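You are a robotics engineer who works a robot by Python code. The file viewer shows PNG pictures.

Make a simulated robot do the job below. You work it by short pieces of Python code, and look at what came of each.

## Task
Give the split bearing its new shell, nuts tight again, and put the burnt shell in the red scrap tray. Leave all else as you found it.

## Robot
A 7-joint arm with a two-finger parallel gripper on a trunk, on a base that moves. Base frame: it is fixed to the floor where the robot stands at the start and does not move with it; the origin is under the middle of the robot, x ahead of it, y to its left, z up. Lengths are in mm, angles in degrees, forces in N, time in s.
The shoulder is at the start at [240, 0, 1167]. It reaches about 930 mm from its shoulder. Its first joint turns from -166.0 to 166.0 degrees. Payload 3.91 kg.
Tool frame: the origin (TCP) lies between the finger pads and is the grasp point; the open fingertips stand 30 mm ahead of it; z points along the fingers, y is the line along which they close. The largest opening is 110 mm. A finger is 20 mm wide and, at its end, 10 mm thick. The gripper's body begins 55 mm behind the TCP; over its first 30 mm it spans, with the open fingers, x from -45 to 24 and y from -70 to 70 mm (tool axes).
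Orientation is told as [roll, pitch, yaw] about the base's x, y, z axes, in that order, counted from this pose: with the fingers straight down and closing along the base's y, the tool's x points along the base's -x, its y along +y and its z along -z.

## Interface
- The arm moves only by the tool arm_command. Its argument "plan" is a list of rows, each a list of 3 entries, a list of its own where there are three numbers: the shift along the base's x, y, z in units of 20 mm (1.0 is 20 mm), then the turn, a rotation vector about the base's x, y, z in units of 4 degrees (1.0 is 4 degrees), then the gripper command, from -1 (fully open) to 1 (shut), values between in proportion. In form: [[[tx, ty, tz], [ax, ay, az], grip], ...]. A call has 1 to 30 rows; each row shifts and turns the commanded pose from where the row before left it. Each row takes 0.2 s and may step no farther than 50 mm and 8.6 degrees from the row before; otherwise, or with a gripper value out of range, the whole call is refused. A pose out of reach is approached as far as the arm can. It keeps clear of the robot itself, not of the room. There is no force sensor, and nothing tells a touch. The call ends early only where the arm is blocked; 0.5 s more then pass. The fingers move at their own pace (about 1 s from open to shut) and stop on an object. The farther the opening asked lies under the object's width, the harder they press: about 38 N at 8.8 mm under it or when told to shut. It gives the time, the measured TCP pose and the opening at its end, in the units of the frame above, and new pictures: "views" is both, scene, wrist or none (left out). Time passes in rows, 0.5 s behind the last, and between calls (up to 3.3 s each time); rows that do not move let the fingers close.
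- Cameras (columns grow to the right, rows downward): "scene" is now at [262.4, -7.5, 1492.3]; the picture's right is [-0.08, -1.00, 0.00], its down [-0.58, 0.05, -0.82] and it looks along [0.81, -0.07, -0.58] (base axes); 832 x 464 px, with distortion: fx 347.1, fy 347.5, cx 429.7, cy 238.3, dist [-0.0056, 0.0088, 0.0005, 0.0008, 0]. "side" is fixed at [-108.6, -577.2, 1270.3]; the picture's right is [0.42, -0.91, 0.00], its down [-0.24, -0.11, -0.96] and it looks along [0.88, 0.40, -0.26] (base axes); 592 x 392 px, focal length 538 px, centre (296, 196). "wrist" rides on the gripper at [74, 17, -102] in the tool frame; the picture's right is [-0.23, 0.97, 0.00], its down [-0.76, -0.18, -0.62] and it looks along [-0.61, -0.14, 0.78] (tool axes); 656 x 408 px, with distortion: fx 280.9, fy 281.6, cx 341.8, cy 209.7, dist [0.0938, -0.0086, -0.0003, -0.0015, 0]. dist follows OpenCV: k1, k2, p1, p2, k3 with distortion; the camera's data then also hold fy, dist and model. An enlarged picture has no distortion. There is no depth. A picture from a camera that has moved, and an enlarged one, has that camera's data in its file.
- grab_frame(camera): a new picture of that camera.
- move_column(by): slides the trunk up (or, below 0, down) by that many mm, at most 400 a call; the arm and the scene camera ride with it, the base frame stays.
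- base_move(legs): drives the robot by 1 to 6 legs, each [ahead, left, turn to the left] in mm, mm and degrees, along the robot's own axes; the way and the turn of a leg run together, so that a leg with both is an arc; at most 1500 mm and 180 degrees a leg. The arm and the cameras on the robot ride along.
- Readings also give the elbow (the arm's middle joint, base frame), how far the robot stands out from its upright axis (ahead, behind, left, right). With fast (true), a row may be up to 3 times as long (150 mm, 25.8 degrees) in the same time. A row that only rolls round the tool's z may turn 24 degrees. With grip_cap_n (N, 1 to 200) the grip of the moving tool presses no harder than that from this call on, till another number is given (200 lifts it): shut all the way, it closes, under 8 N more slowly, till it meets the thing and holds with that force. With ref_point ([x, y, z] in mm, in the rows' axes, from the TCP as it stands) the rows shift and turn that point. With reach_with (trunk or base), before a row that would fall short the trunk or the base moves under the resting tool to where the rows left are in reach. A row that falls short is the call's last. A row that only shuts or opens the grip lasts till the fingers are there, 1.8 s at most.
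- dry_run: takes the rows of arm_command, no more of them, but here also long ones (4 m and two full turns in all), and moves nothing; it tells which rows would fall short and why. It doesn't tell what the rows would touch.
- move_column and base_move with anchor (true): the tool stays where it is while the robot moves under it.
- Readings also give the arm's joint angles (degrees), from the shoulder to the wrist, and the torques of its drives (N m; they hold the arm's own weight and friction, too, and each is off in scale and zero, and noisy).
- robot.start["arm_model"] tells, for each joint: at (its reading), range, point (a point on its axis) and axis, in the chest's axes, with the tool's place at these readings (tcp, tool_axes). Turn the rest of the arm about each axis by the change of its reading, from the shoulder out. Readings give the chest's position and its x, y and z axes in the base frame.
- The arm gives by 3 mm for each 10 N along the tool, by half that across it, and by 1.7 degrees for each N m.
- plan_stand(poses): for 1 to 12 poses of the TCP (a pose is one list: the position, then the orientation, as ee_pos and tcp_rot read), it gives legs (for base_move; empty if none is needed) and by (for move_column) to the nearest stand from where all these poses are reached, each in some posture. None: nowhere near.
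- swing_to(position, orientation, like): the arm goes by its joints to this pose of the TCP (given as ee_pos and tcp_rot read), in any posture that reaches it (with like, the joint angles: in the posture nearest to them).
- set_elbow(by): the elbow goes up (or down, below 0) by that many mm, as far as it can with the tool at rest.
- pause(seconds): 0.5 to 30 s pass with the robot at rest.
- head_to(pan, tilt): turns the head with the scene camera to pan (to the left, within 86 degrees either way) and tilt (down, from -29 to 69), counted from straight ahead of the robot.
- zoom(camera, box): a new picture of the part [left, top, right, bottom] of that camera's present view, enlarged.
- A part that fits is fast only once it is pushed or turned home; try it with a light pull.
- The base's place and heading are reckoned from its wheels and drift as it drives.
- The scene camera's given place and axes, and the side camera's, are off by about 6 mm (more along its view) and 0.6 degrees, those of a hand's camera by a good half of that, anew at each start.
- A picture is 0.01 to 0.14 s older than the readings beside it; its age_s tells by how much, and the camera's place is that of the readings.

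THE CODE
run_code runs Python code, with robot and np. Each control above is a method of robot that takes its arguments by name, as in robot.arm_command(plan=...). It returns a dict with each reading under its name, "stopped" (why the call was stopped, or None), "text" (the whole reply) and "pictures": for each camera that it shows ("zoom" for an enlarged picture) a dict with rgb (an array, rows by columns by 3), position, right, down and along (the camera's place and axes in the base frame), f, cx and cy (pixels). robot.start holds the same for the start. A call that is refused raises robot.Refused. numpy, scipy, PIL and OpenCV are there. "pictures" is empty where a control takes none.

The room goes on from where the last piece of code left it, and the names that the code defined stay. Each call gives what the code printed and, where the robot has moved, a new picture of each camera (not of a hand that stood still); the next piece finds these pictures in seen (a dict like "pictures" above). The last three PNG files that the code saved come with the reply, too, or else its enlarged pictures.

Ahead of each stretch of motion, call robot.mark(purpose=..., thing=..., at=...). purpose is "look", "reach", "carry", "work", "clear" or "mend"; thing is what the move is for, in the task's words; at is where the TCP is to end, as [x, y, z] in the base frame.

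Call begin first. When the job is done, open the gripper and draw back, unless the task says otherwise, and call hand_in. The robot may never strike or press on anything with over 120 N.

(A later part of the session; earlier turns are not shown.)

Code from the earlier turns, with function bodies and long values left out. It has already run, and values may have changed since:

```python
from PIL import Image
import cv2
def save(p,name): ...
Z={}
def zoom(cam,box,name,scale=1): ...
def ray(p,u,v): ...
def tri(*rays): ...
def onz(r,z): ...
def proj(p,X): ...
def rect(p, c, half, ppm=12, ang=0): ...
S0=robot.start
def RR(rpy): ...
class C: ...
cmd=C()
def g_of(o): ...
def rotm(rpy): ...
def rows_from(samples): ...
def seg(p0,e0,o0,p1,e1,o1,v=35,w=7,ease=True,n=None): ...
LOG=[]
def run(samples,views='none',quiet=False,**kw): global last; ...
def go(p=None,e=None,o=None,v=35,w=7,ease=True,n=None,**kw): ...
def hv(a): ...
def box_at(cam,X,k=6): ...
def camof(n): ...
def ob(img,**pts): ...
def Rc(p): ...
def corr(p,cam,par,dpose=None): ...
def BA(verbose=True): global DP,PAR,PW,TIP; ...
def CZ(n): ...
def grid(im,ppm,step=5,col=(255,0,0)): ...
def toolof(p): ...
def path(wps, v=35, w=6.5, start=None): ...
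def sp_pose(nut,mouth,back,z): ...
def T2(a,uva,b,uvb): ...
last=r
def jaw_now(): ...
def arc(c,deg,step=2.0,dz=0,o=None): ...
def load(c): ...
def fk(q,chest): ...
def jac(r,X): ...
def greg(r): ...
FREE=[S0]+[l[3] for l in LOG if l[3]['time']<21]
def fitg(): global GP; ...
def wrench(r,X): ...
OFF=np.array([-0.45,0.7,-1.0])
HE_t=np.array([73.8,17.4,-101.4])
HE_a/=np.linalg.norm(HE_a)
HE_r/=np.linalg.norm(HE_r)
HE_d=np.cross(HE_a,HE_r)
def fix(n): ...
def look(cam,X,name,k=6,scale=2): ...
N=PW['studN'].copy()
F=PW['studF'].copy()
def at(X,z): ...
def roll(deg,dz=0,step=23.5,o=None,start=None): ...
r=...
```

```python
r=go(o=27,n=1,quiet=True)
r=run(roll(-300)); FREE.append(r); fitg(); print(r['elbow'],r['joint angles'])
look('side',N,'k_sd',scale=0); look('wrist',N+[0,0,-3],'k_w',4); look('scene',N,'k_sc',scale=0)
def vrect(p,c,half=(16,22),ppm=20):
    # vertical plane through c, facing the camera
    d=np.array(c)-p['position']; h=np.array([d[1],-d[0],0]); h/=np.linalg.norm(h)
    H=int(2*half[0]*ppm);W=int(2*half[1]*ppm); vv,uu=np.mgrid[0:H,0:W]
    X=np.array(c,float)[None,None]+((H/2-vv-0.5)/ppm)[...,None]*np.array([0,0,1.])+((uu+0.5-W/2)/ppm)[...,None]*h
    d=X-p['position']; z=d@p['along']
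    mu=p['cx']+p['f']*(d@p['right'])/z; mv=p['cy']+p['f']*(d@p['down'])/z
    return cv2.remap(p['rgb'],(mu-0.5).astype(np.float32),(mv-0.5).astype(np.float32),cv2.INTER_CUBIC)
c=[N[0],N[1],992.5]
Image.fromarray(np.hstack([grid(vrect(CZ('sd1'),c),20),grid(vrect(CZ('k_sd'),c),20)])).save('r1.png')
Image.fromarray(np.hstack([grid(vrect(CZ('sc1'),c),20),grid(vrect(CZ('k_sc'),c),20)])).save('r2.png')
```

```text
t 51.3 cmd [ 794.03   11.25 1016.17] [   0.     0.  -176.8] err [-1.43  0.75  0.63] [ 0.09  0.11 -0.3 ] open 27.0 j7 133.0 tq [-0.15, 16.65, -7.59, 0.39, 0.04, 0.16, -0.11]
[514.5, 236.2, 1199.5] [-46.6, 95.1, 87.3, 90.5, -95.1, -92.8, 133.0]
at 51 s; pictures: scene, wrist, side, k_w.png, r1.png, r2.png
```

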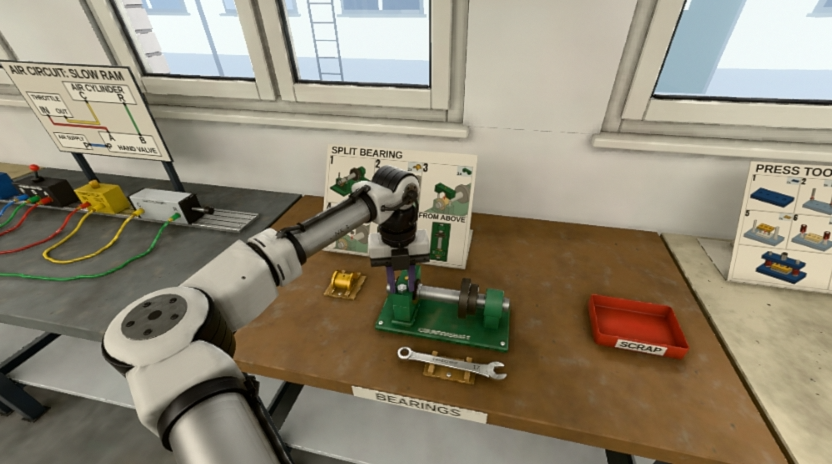

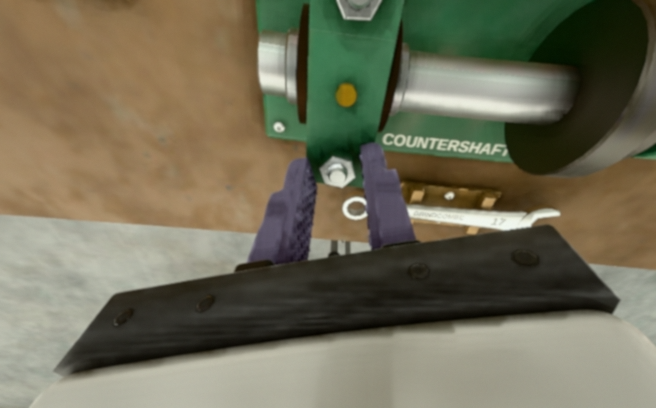

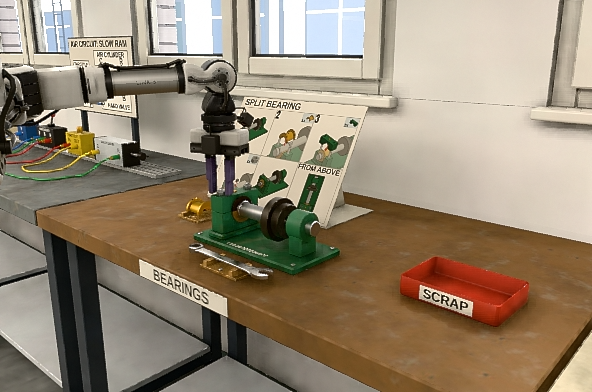

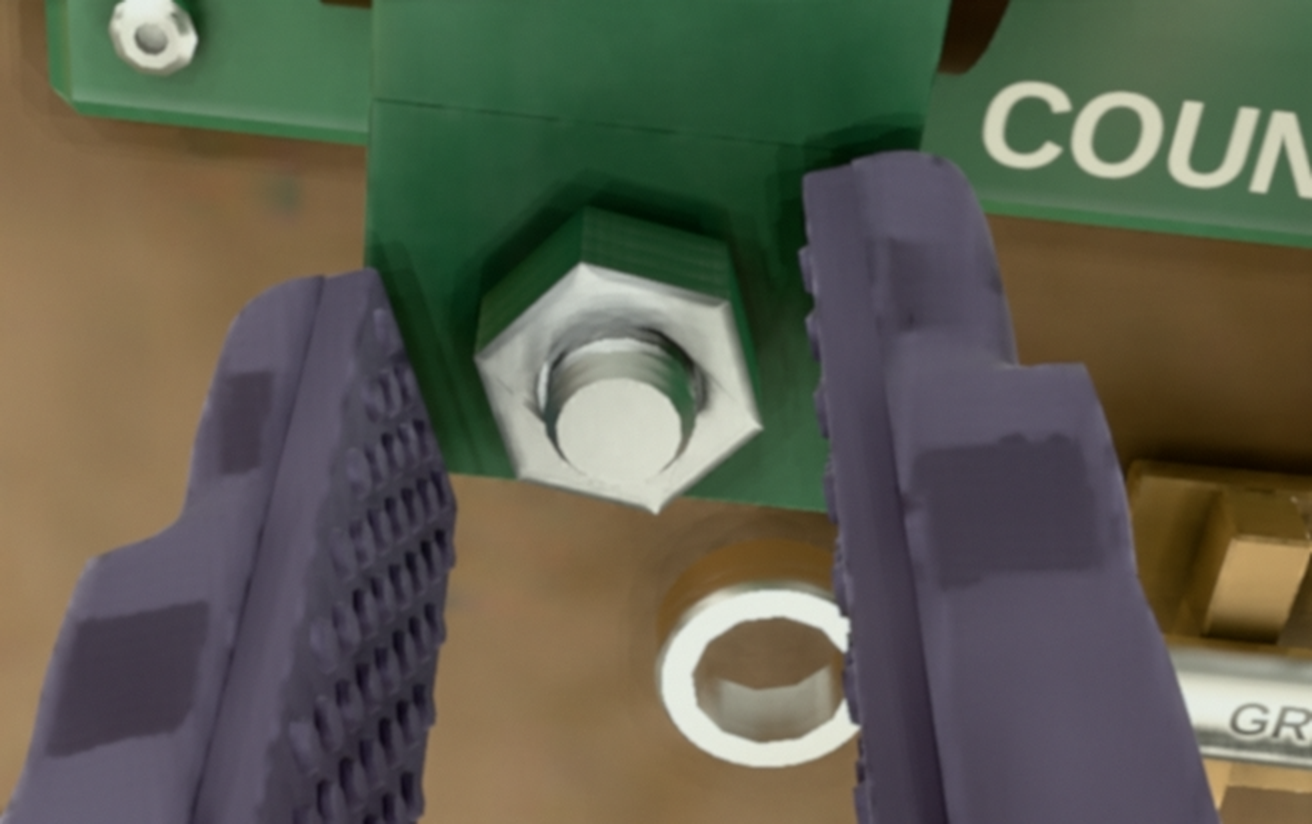

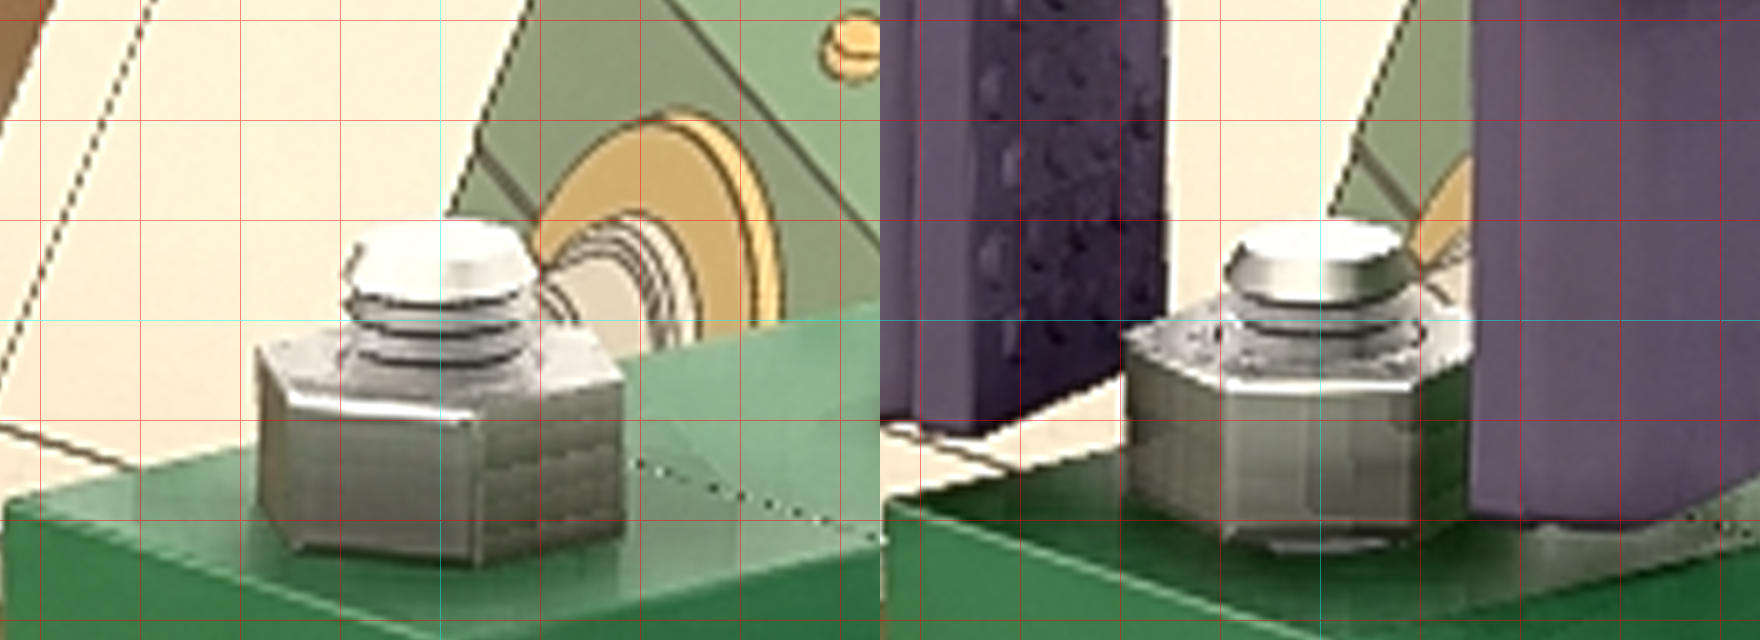

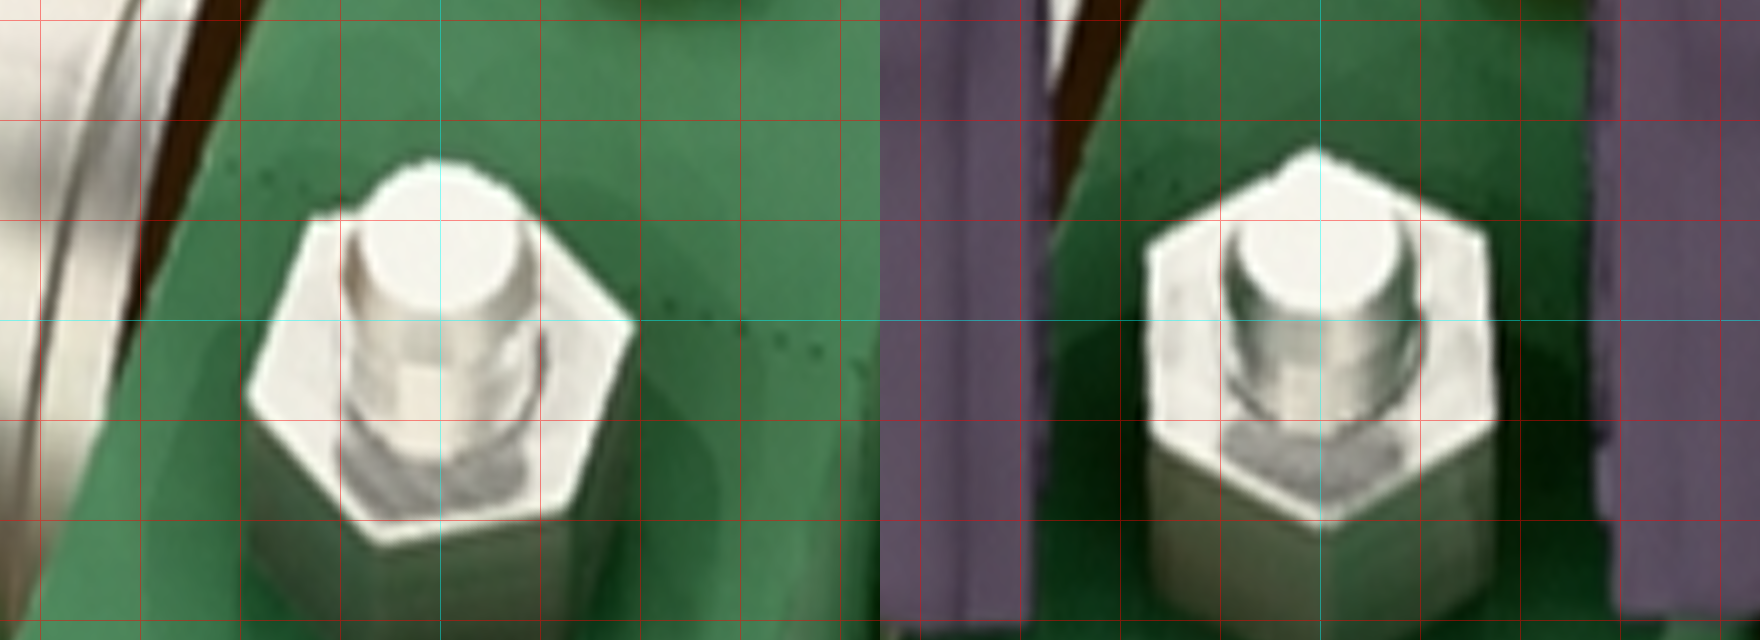

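```python
TURN={'N':320.5,'F':33.5}
def ztcp(turn): return 1014+1.5*turn/360
def cycle(key,X,deg,back,bias=0,o=26):
    # shut, turn by deg (following the thread), open, roll back
    s=[(cmd.p.copy(),cmd.rpy.copy(),0.)]
    t=TURN[key]+deg; z1=at(X,ztcp(t)+bias)[2]
    s+=roll(deg,dz=z1-cmd.p[2],start=s[-1])
    if back:
        s.append((s[-1][0],s[-1][1],o))
        s+=roll(back,dz=-bias,start=s[-1])
    r=run(s,quiet=True); TURN[key]=t
    print('t',r['time'],'turn',t,'rise %.1f'%(t/240),'err',np.array(r['ee_pos'])-cmd.p-OFF,'open',r['opening'],'j7',r['joint angles'][6],'w',wrench(r,cmd.p),'elbow',r['elbow'])
    return r
robot.mark(purpose='work',thing='near nut: unscrew',at=[N[0],N[1],1024])
r=cycle('N',N,285,-300)
for i in range(5): r=cycle('N',N,300,-300)
look('side',N,'k_sd',scale=0); look('wrist',N+[0,0,-3],'k_w',4); look('scene',N,'k_sc',scale=0)
Image.fromarray(np.hstack([grid(vrect(CZ('k_sd'),c),20),grid(vrect(CZ('k_sc'),c),20)])).save('r1.png')
```

```text
t 58.2 turn 605.5 rise 2.5 err [ 0.42 -0.55 -1.12] open 26.1 j7 148.1 w [ 0.08  0.42  0.38 -0.04  0.23  0.05] elbow [511.3, 236.3, 1197.6]
t 65.1 turn 905.5 rise 3.8 err [ 0.82 -0.45 -0.47] open 26.1 j7 148.1 w [ 1.61 -0.66 -0.79  0.22  0.36  0.02] elbow [507.3, 235.0, 1197.5]
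t 72.0 turn 1205.5 rise 5.0 err [-0.88  0.65  1.48] open 26.1 j7 147.9 w [ 2.67 -0.99 -0.22  0.29  0.69  0.04] elbow [512.7, 234.4, 1196.3]
t 79.3 turn 1505.5 rise 6.3 err [ 0.22 -0.05 -0.77] open 26.1 j7 148.1 w [ 1.83 -0.72 -0.82  0.24  0.41  0.04] elbow [511.7, 237.6, 1199.0]
t 86.2 turn 1805.5 rise 7.5 err [0.22 0.25 0.48] open 26.1 j7 148.0 w [-2.13  0.39 -0.22 -0.   -0.34  0.05] elbow [509.5, 237.8, 1200.1]
t 93.1 turn 2105.5 rise 8.8 err [0.72 0.05 2.03] open 26.1 j7 148.0 w [ 1.37 -0.86  0.46  0.21  0.52  0.03] elbow [510.6, 236.3, 1196.0]
at 93 s; pictures: scene, wrist, side, k_w.png, r1.png
```

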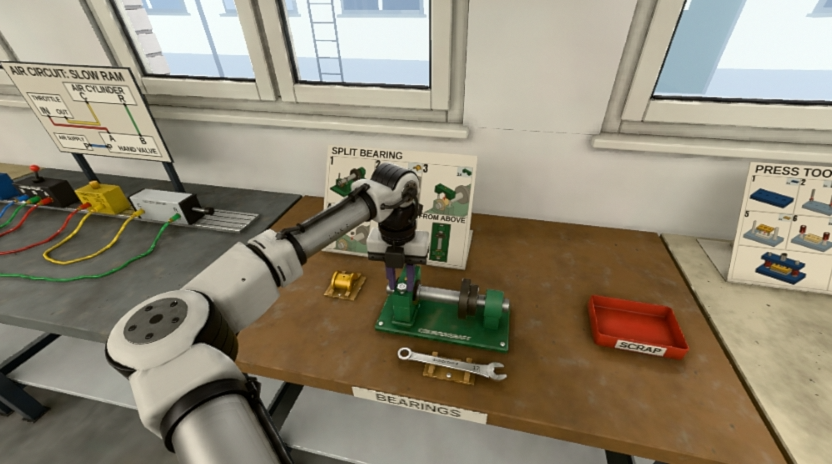

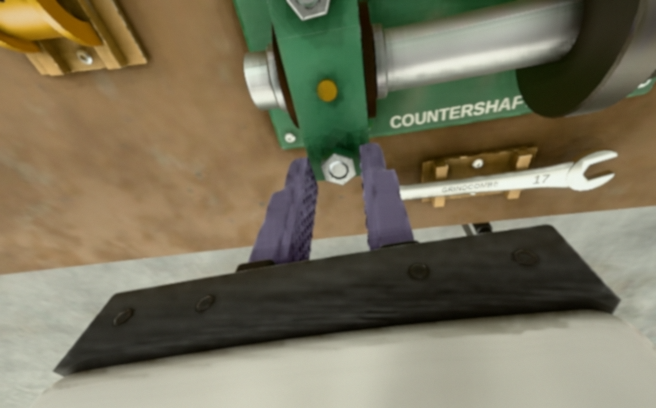

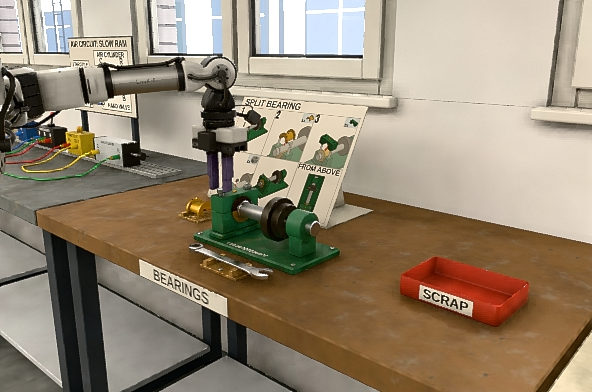

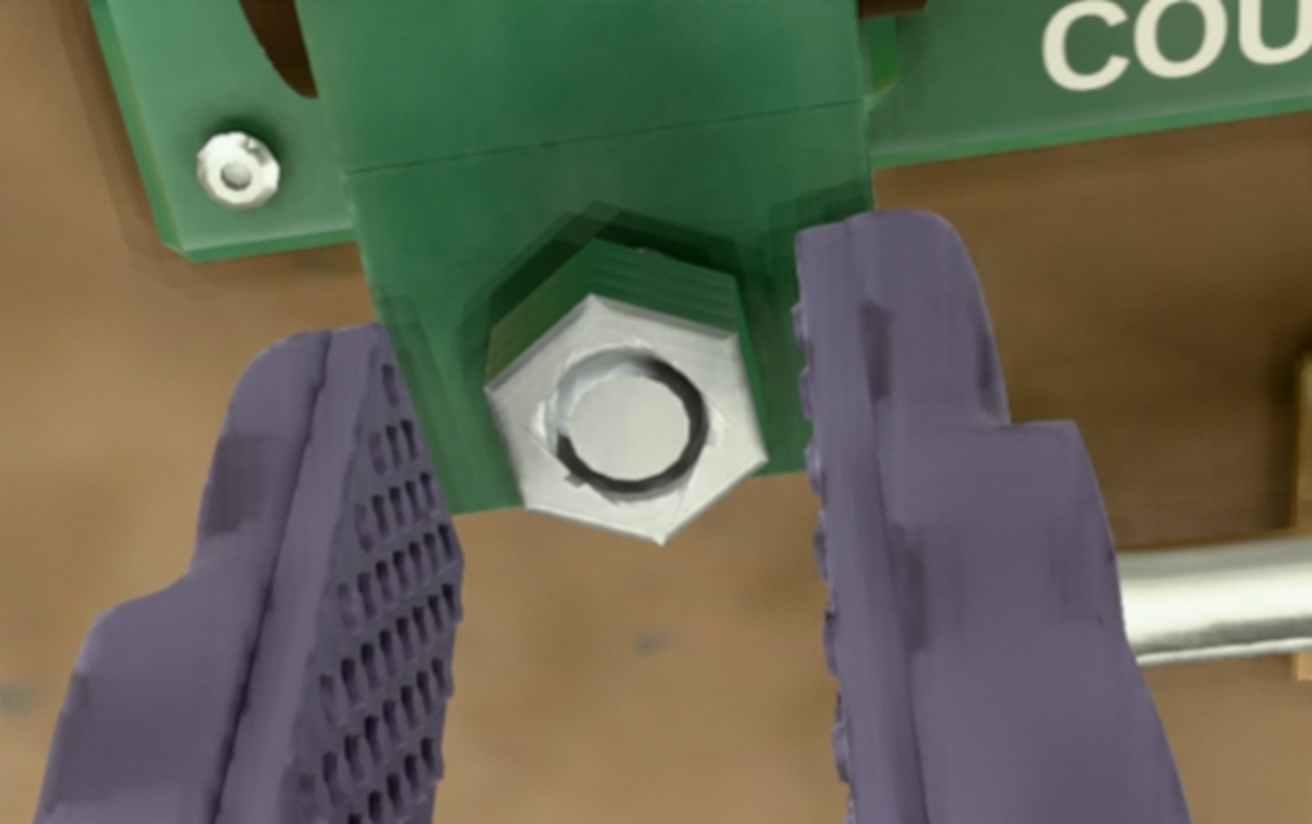

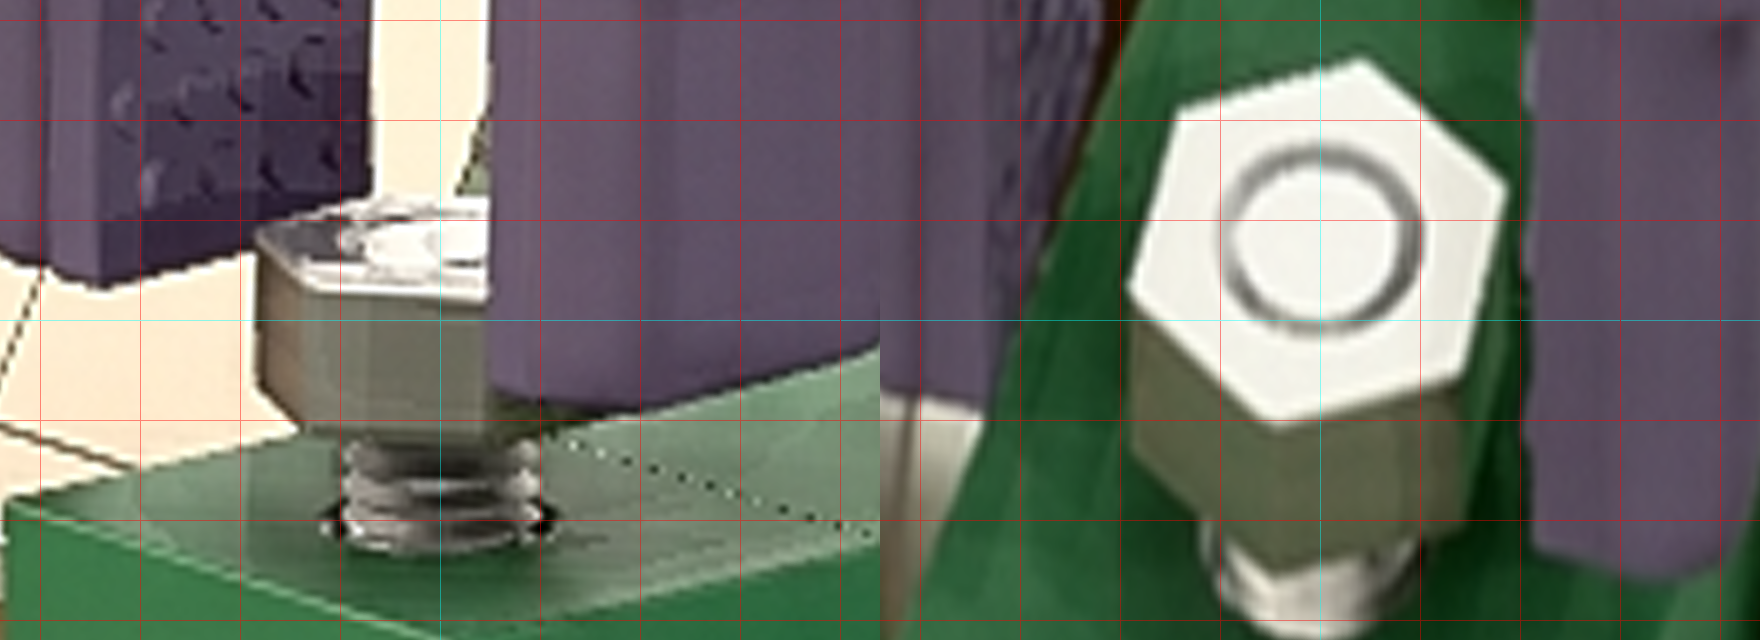

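```python
for uv in [(152,345),(302,196),(352,386),(487,412),(663,232),(780,463)]: print(uv,onz(ray(corr(S0['pictures']['scene'],'scene',PAR),*uv),880.3))
robot.mark(purpose='work',thing='near nut: lift off the stud',at=[N[0],N[1],1024])
s=seg(cmd.p,cmd.rpy,26,at(N,1019.7),cmd.rpy,26,n=1); s.append((s[-1][0],s[-1][1],0.))
r=run(s); print(wrench(r,cmd.p))
r=go(cmd.p+[0,0,3],n=2); print(wrench(r,cmd.p))
look('side',N,'k_sd',scale=0); look('wrist',N+[0,0,-3],'k_w',4); look('scene',N,'k_sc',scale=0)
Image.fromarray(np.hstack([grid(vrect(CZ('k_sd'),c),20),grid(vrect(CZ('k_sc'),c),20)])).save('r1.png')
```

```text
(152, 345) [778.99 549.2  880.3 ]
(302, 196) [1425.33  375.86  880.3 ]
(352, 386) [648.9  114.31 880.3 ]
(487, 412) [ 578.81 -130.52  880.3 ]
(663, 232) [1089.34 -790.5   880.3 ]
(780, 463) [ 460.96 -573.97  880.3 ]
t 94.0 cmd [ 794.03   11.25 1020.7 ] [   0.     0.  -191.8] err [-0.83 -0.05 -0.3 ] [ 0.14  0.18 -0.1 ] open 16.0 j7 147.8 tq [-0.36, 16.91, -7.69, 0.68, 0.01, 0.08, -0.08]
[ 0.15 -0.25 -0.14  0.14  0.15  0.01]
t 94.7 cmd [ 794.03   11.25 1023.7 ] [   0.     0.  -191.8] err [-0.23  1.55 -0.6 ] [ 0.14  0.18 -0.1 ] open 16.0 j7 147.8 tq [-0.16, 17.27, -7.78, 0.33, -0.07, 0.05, -0.04]
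[ 2.05 -0.51  0.66  0.16  0.61 -0.03]
at 95 s; pictures: scene, wrist, side, k_w.png, r1.png
```

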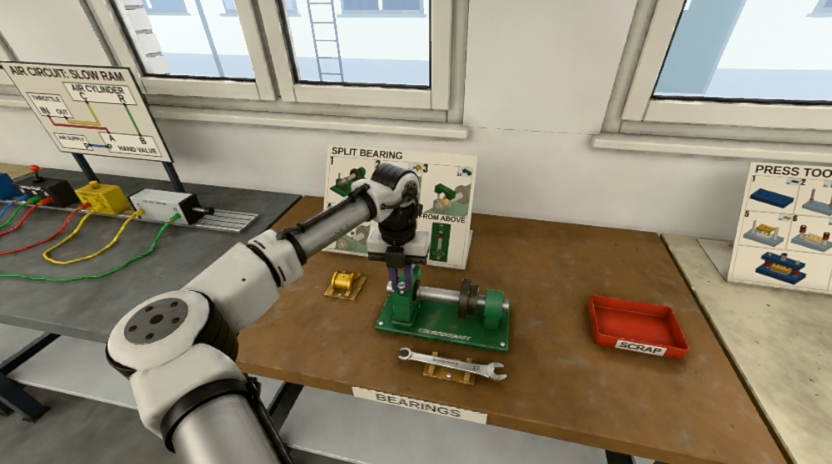

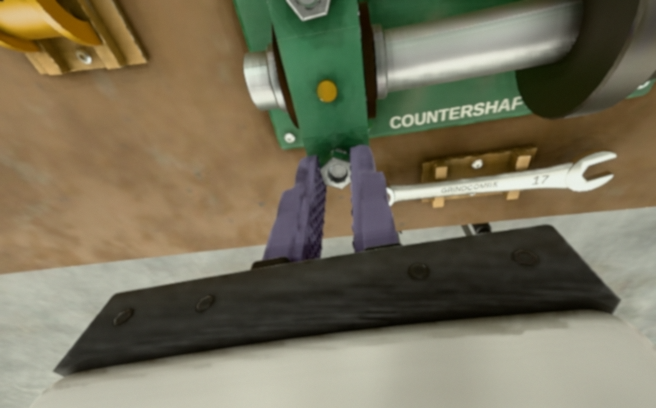

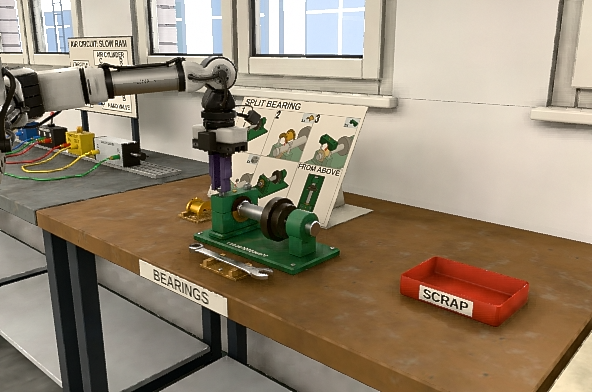

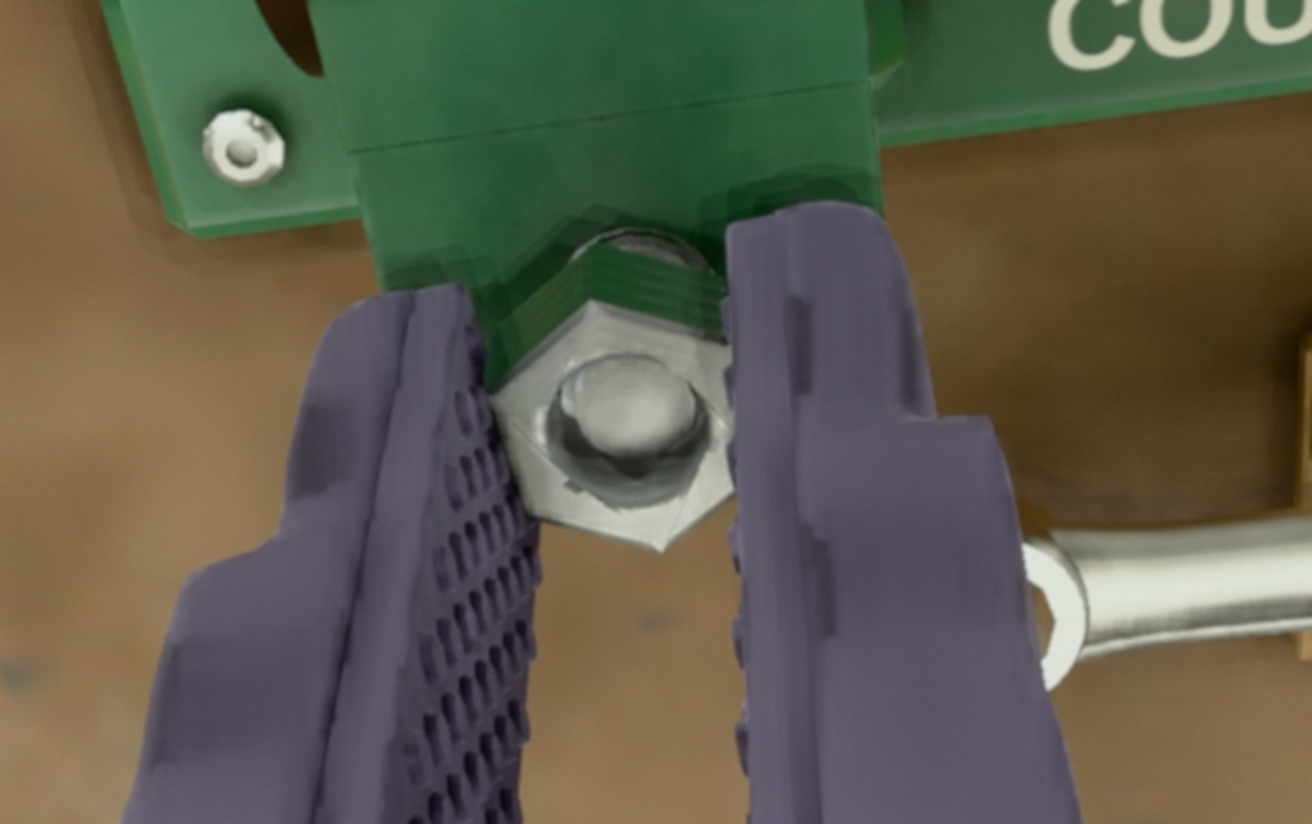

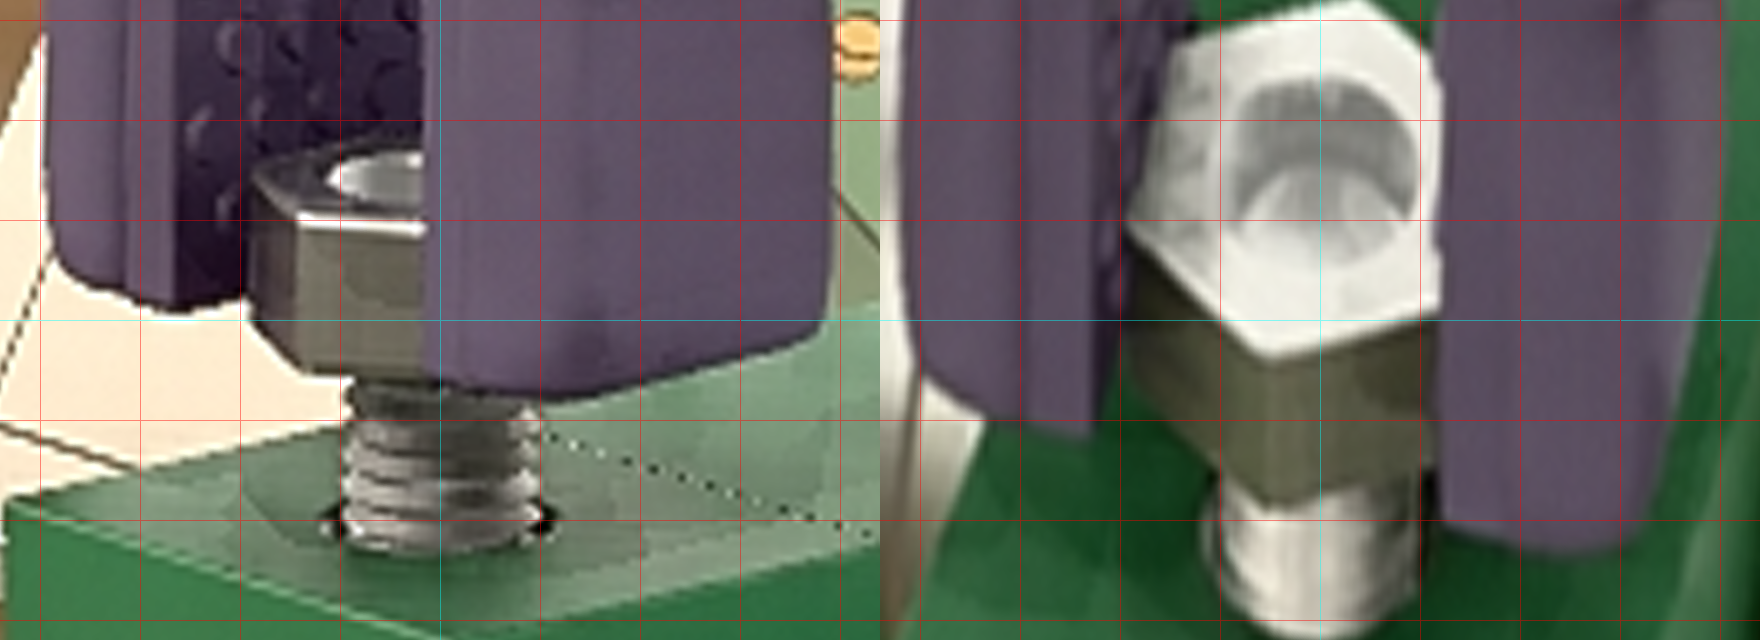

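```python
Z['refN']=Z['k_w']
vs=[onz(ray(CZ('j_w2'),u/2,v/2),990.7) for u,v in [(619,221),(747,124),(497,160)]]
angs=[np.degrees(np.arctan2(*(v-F)[[1,0]])) for v in vs]; print(vs,angs, np.degrees(np.arctan2(*(vs[1]-vs[2])[[1,0]])))
YF=np.degrees(np.arctan2(*(vs[1]-vs[2])[[1,0]]))+30; YF=(YF+190)%60-190; print(YF)
PN=np.array([742.,150.]); PF=np.array([757.,205.]); ZT=880.4
robot.mark(purpose='carry',thing='near nut to the bench',at=[PN[0],PN[1],ZT+31.4])
s=seg(cmd.p,cmd.rpy,0,cmd.p+[0,0,12],cmd.rpy,0,n=2,ease=False)
s+=path([(cmd.p+[-8,25,20],[0,0,-186],0,20),([750,125,985],[0,0,-168],0),(at(PN,ZT+50),[0,0,-165],0,28),(at(PN,ZT+31.4),[0,0,-165],0,7)],start=s[-1])
r=run(s); print(wrench(r,cmd.p))
look('side',[PN[0],PN[1],890],'l_sd'); look('wrist',[PN[0],PN[1],890],'l_w',4);
```

```text
[array([855.21, -12.24, 990.7 ]), array([862.32, -18.96, 990.7 ]), array([857.29,  -2.63, 990.7 ])] [np.float64(-162.8123898001543), np.float64(-103.85031621560798), np.float64(137.9299343058876)] -72.89403351238438
-162.8940335123844
t 97.4 cmd [742.45 149.3  912.8 ] [   0.    0. -165.] err [-0.75  1.   -0.9 ] [ 0.07  0.12 -0.  ] open 16.0 j7 132.6 tq [-0.68, 15.85, -7.64, 1.98, 0.03, 0.19, -0.07]
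[-1.6  -0.13 -0.7   0.03 -0.3   0.  ]
at 97 s; pictures: scene, wrist, side, l_sd.png, l_w.png
```

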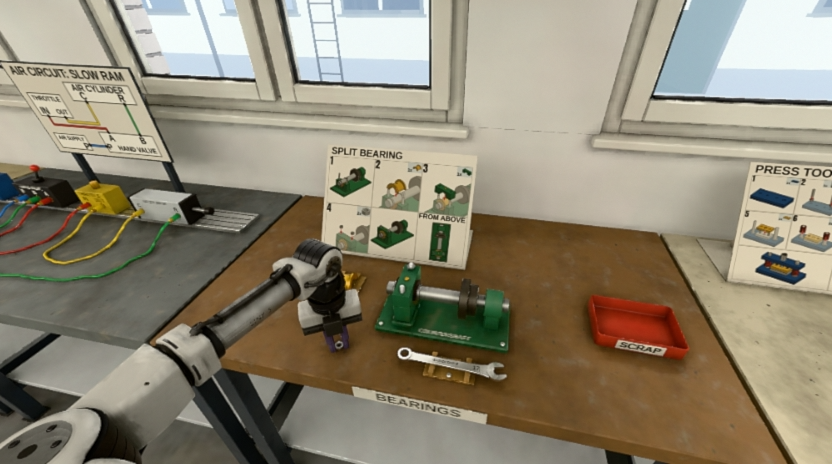

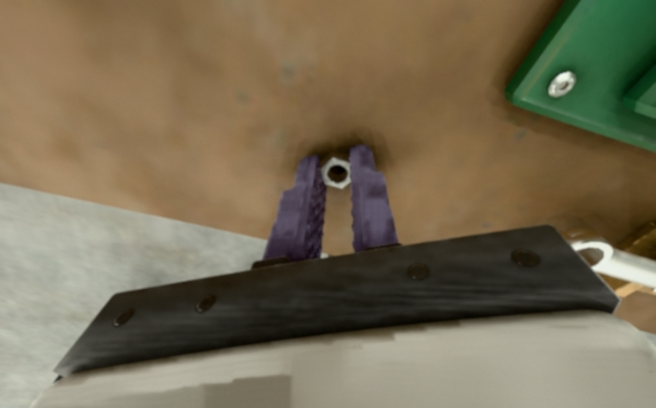

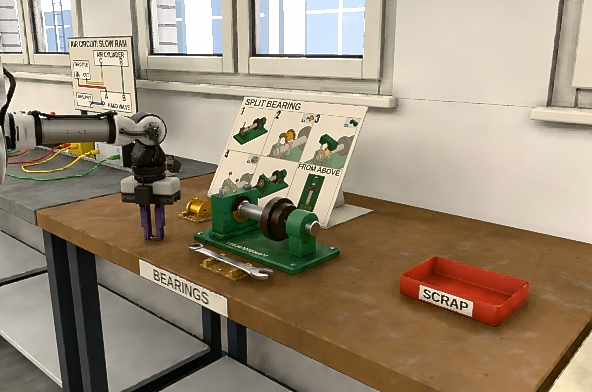

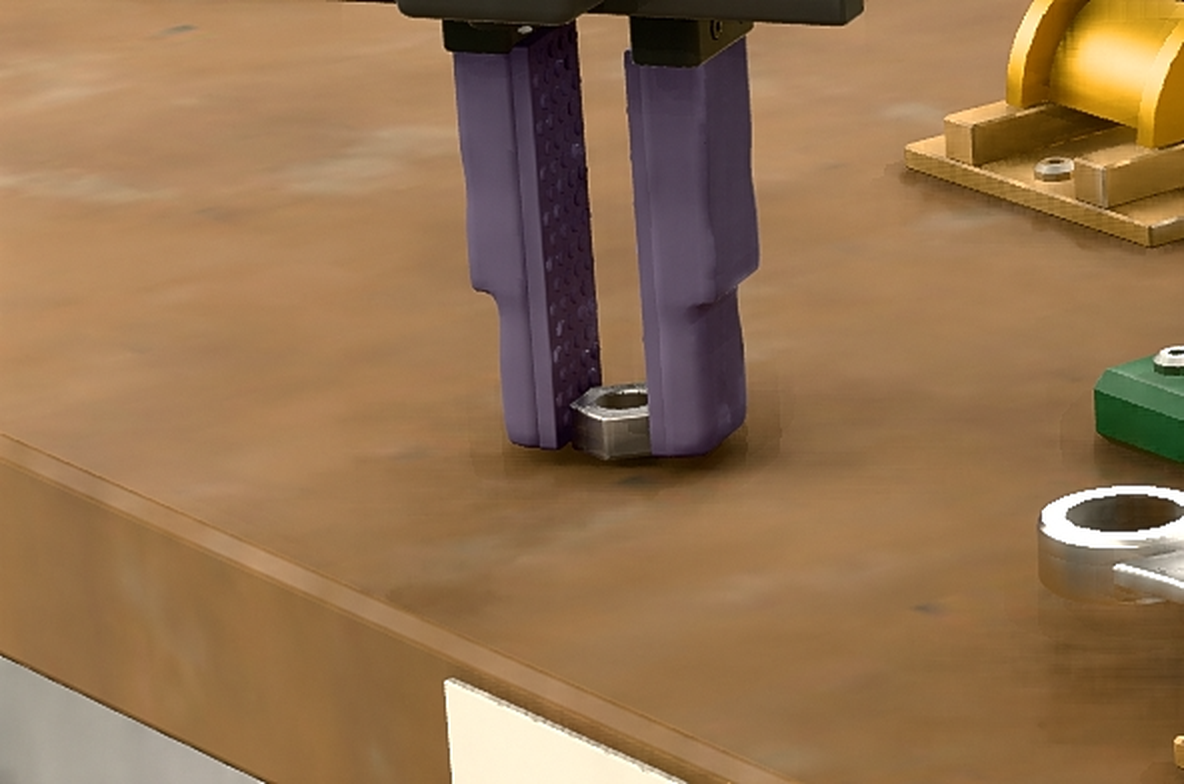

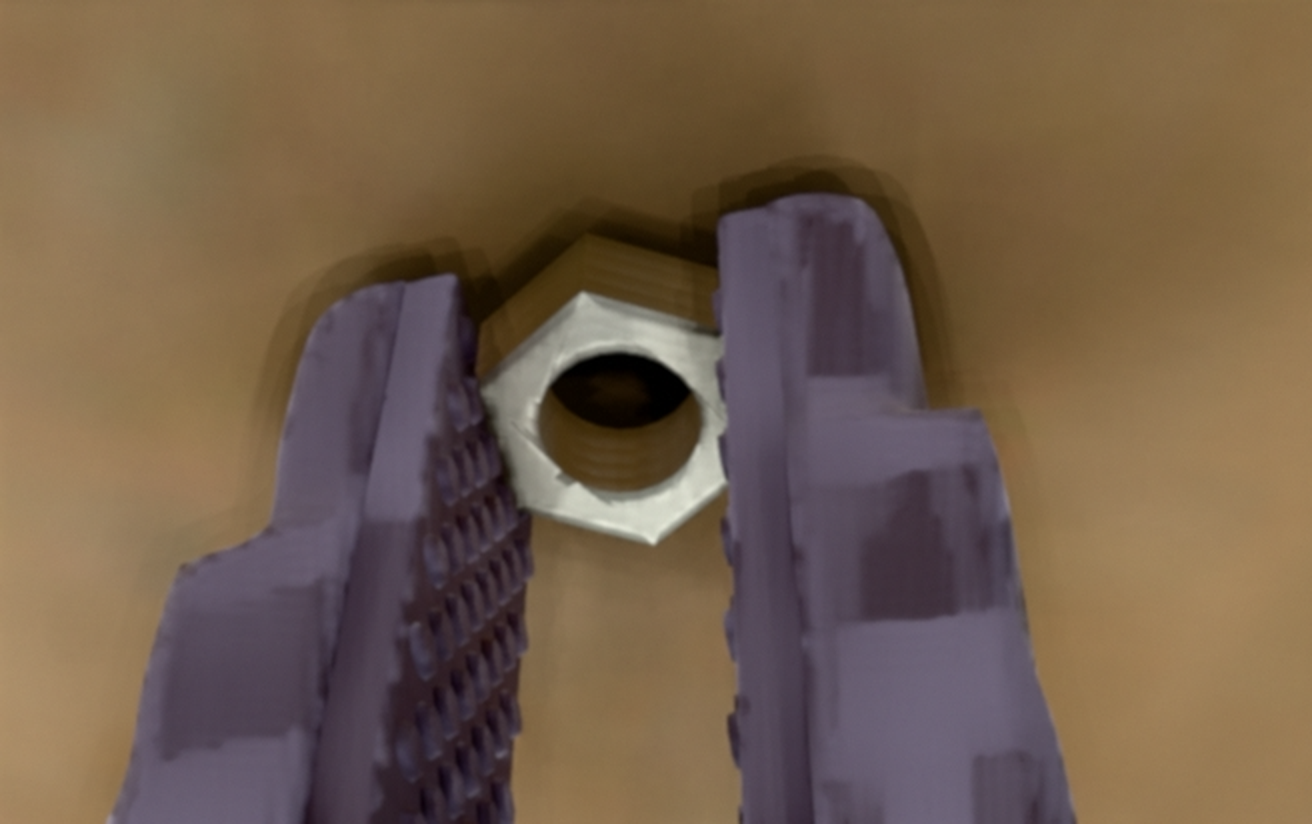

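```python
robot.mark(purpose='clear',thing='near nut',at=list(cmd.p+[0,0,20]))
r=go(o=28,n=1,quiet=True)
look('wrist',[PN[0],PN[1],890],'nutN_w',4,scale=0)
robot.mark(purpose='reach',thing='far nut',at=[F[0],F[1],1014])
s=seg(cmd.p,cmd.rpy,28,cmd.p+[0,0,16],cmd.rpy,28,n=1,ease=False)
s+=path([([775,110,1015],[0,0,-164],28),([850,8,1042],[0,0,YF],28),(at(F,1030),[0,0,YF],27,14)],start=s[-1])
r=run(s); FREE.append(r); fitg()
look('side',F,'m_sd'); look('wrist',F+[0,0,-3],'m_w',4); look('scene',[PN[0],PN[1]+20,885],'m_sc',scale=1)
print(proj(CZ('m_w'),F)*2,proj(CZ('m_sd'),F)*2)
```

```text
t 101.0 cmd [ 865.15  -10.01 1031.  ] [   0.      0.   -162.89] err [ 0.15  0.81 -2.5 ] [ 0.01  0.32 -0.01] open 27.2 j7 126.8 tq [-0.63, 18.83, -7.06, 0.4, 0.03, 0.02, -0.03]
[615.02 432.96] [627.6  403.06]
at 101 s; pictures: scene, wrist, side, m_sd.png, m_w.png, m_sc.png
```

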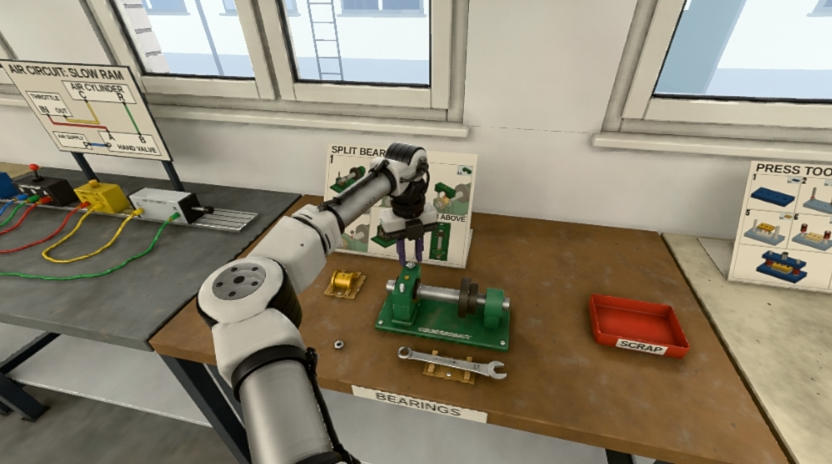

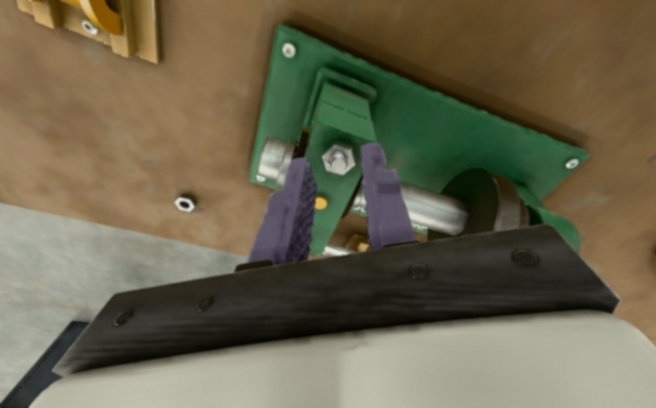

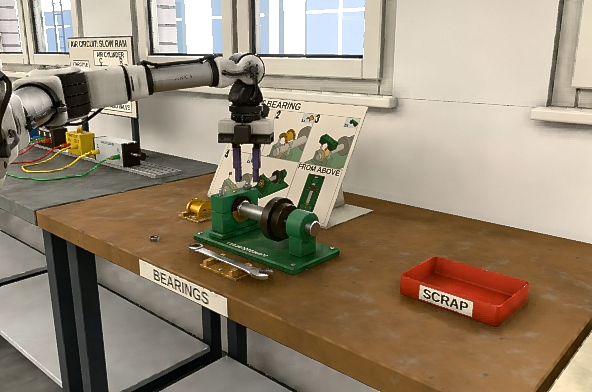

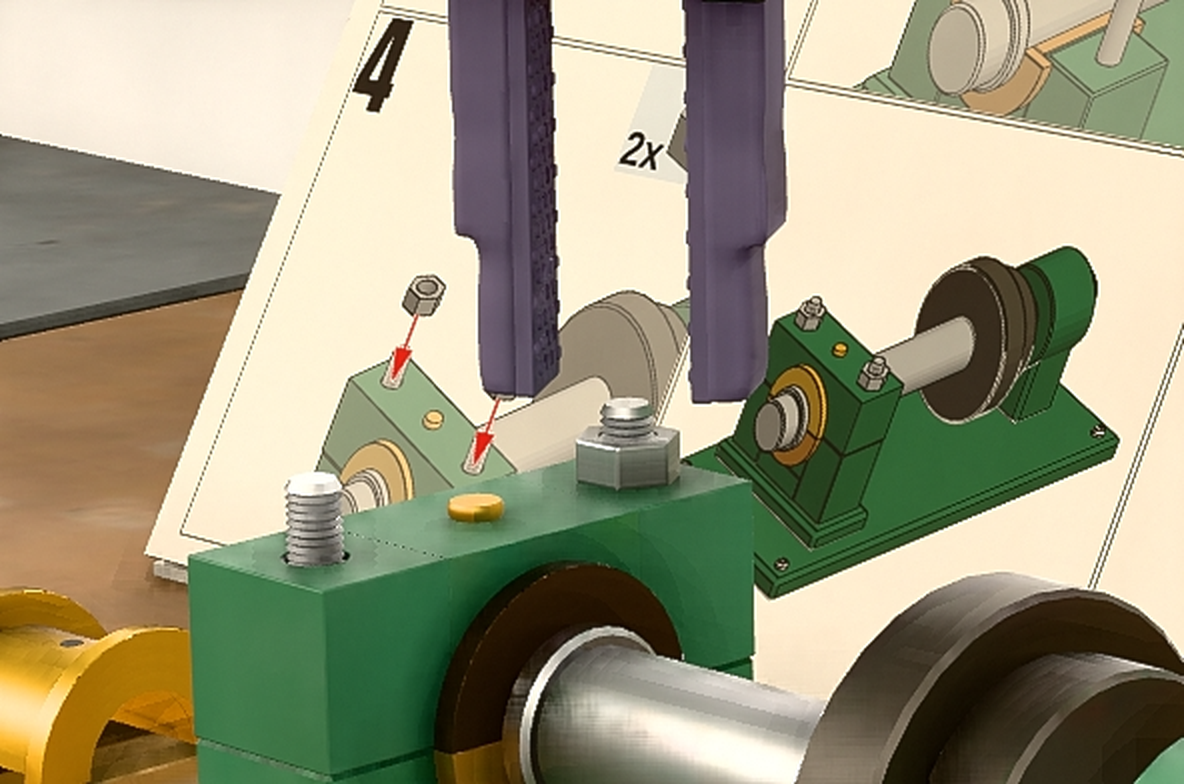

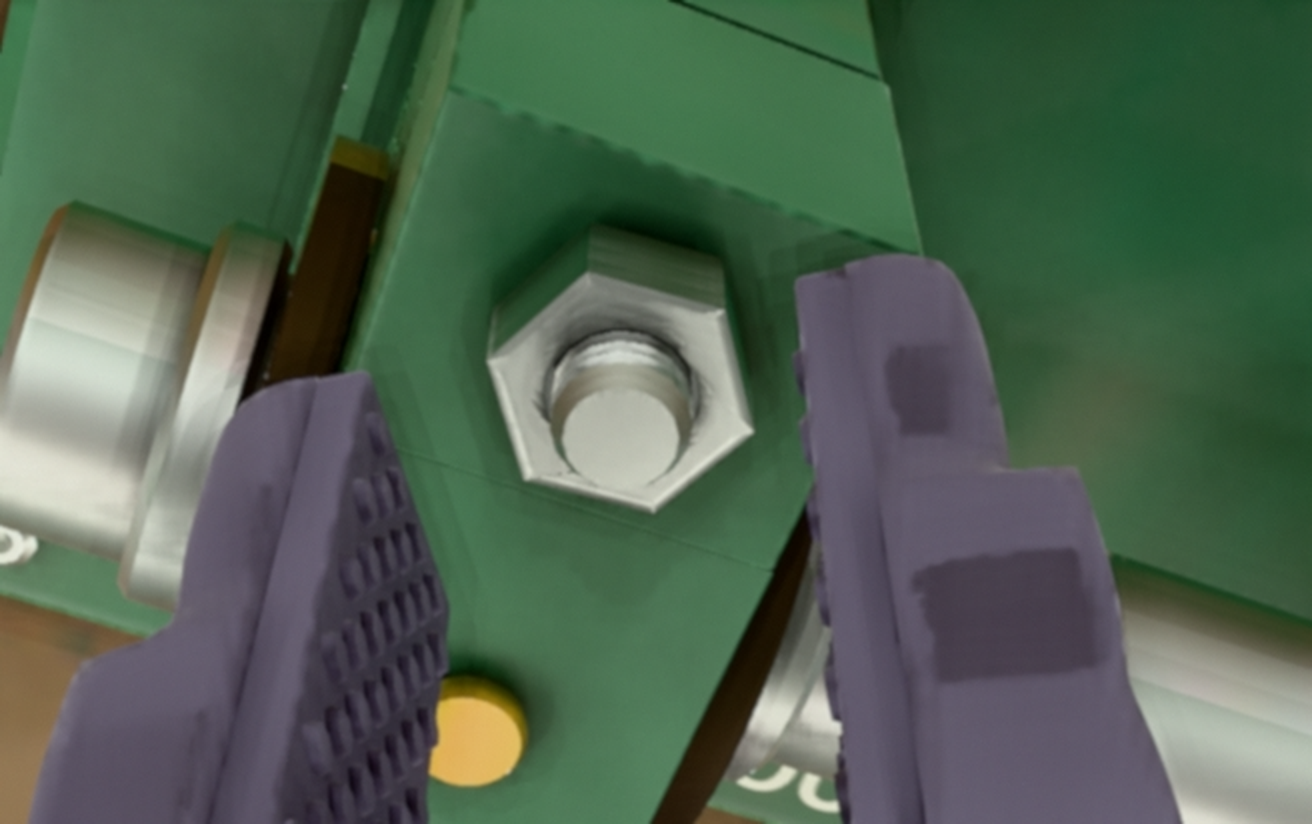

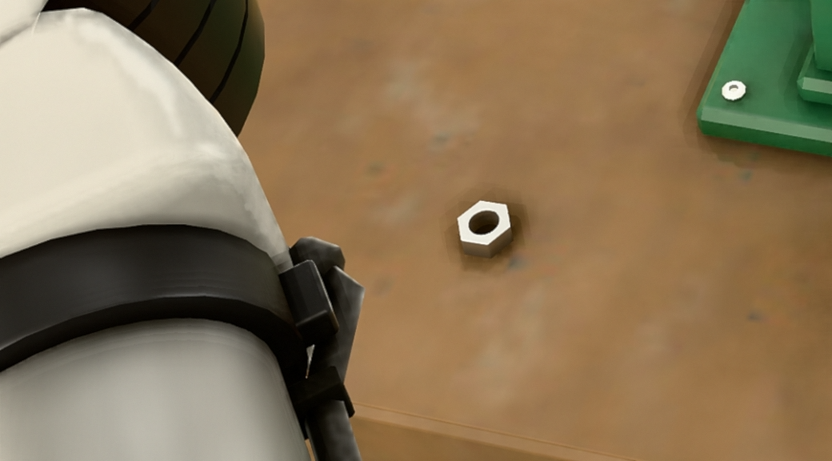

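```python
ob('m_w',studF=(620,438),capFL=(451,88),capFR=(922,253)); BA(False)
N=PW['studN'].copy(); F=PW['studF'].copy(); print(N,F)
r=go(at(F,1014),n=3,o=26,quiet=True)
robot.mark(purpose='work',thing='far nut: unscrew',at=[F[0],F[1],1021])
r=cycle('F',F,275,-300)
for i in range(3): r=cycle('F',F,300,-300)
r=cycle('F',F,270,0)
r=go(cmd.p+[0,0,3],n=2); print(wrench(r,cmd.p))
c=[F[0],F[1],992.5]
look('side',F,'k_sd',scale=0); look('wrist',F+[0,0,-3],'refF',4); look('scene',F,'k_sc',scale=0)
Image.fromarray(np.hstack([grid(vrect(CZ('k_sd'),c),20),grid(vrect(CZ('k_sc'),c),20)])).save('r1.png')
```

```text
[793.54  11.82 996.49] [864.56  -9.43 996.67]
t 108.6 turn 308.5 rise 1.3 err [1.44 0.33 0.41] open 25.9 j7 151.8 w [ 0.52  0.03 -0.35 -0.02  0.23  0.02] elbow [554.8, 174.9, 1194.1]
t 115.4 turn 608.5 rise 2.5 err [1.64 0.33 1.06] open 25.9 j7 151.7 w [-2.88  0.75 -0.14 -0.1  -0.53  0.  ] elbow [555.4, 174.4, 1194.5]
t 122.3 turn 908.5 rise 3.8 err [-0.46 -0.77 -0.29] open 25.9 j7 151.7 w [ 2.13 -0.78  0.51  0.22  0.54  0.04] elbow [553.3, 175.2, 1195.8]
t 129.6 turn 1208.5 rise 5.0 err [0.54 0.93 0.36] open 25.9 j7 151.9 w [ 1.48 -0.69 -0.33  0.17  0.45  0.01] elbow [556.8, 176.9, 1193.5]
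t 133.3 turn 1478.5 rise 6.2 err [ 0.34 -0.57  0.64] open 16.2 j7 -118.1 w [ 3.42  2.11  0.9   0.13  0.72 -0.02] elbow [555.3, 175.4, 1219.8]
t 134.2 cmd [ 865.01  -10.13 1024.16] [ 0.    0.   82.11] err [ 0.59 -0.67 -0.36] [-0.31 -0.06 -0.11] open 16.2 j7 -117.8 tq [-1.47, 20.39, -7.01, -1.31, 0.51, 0.11, 0.0]
[ 3.93  1.61  1.18  0.13  0.55 -0.07]
at 134 s; pictures: scene, wrist, side, refF.png, r1.png
```

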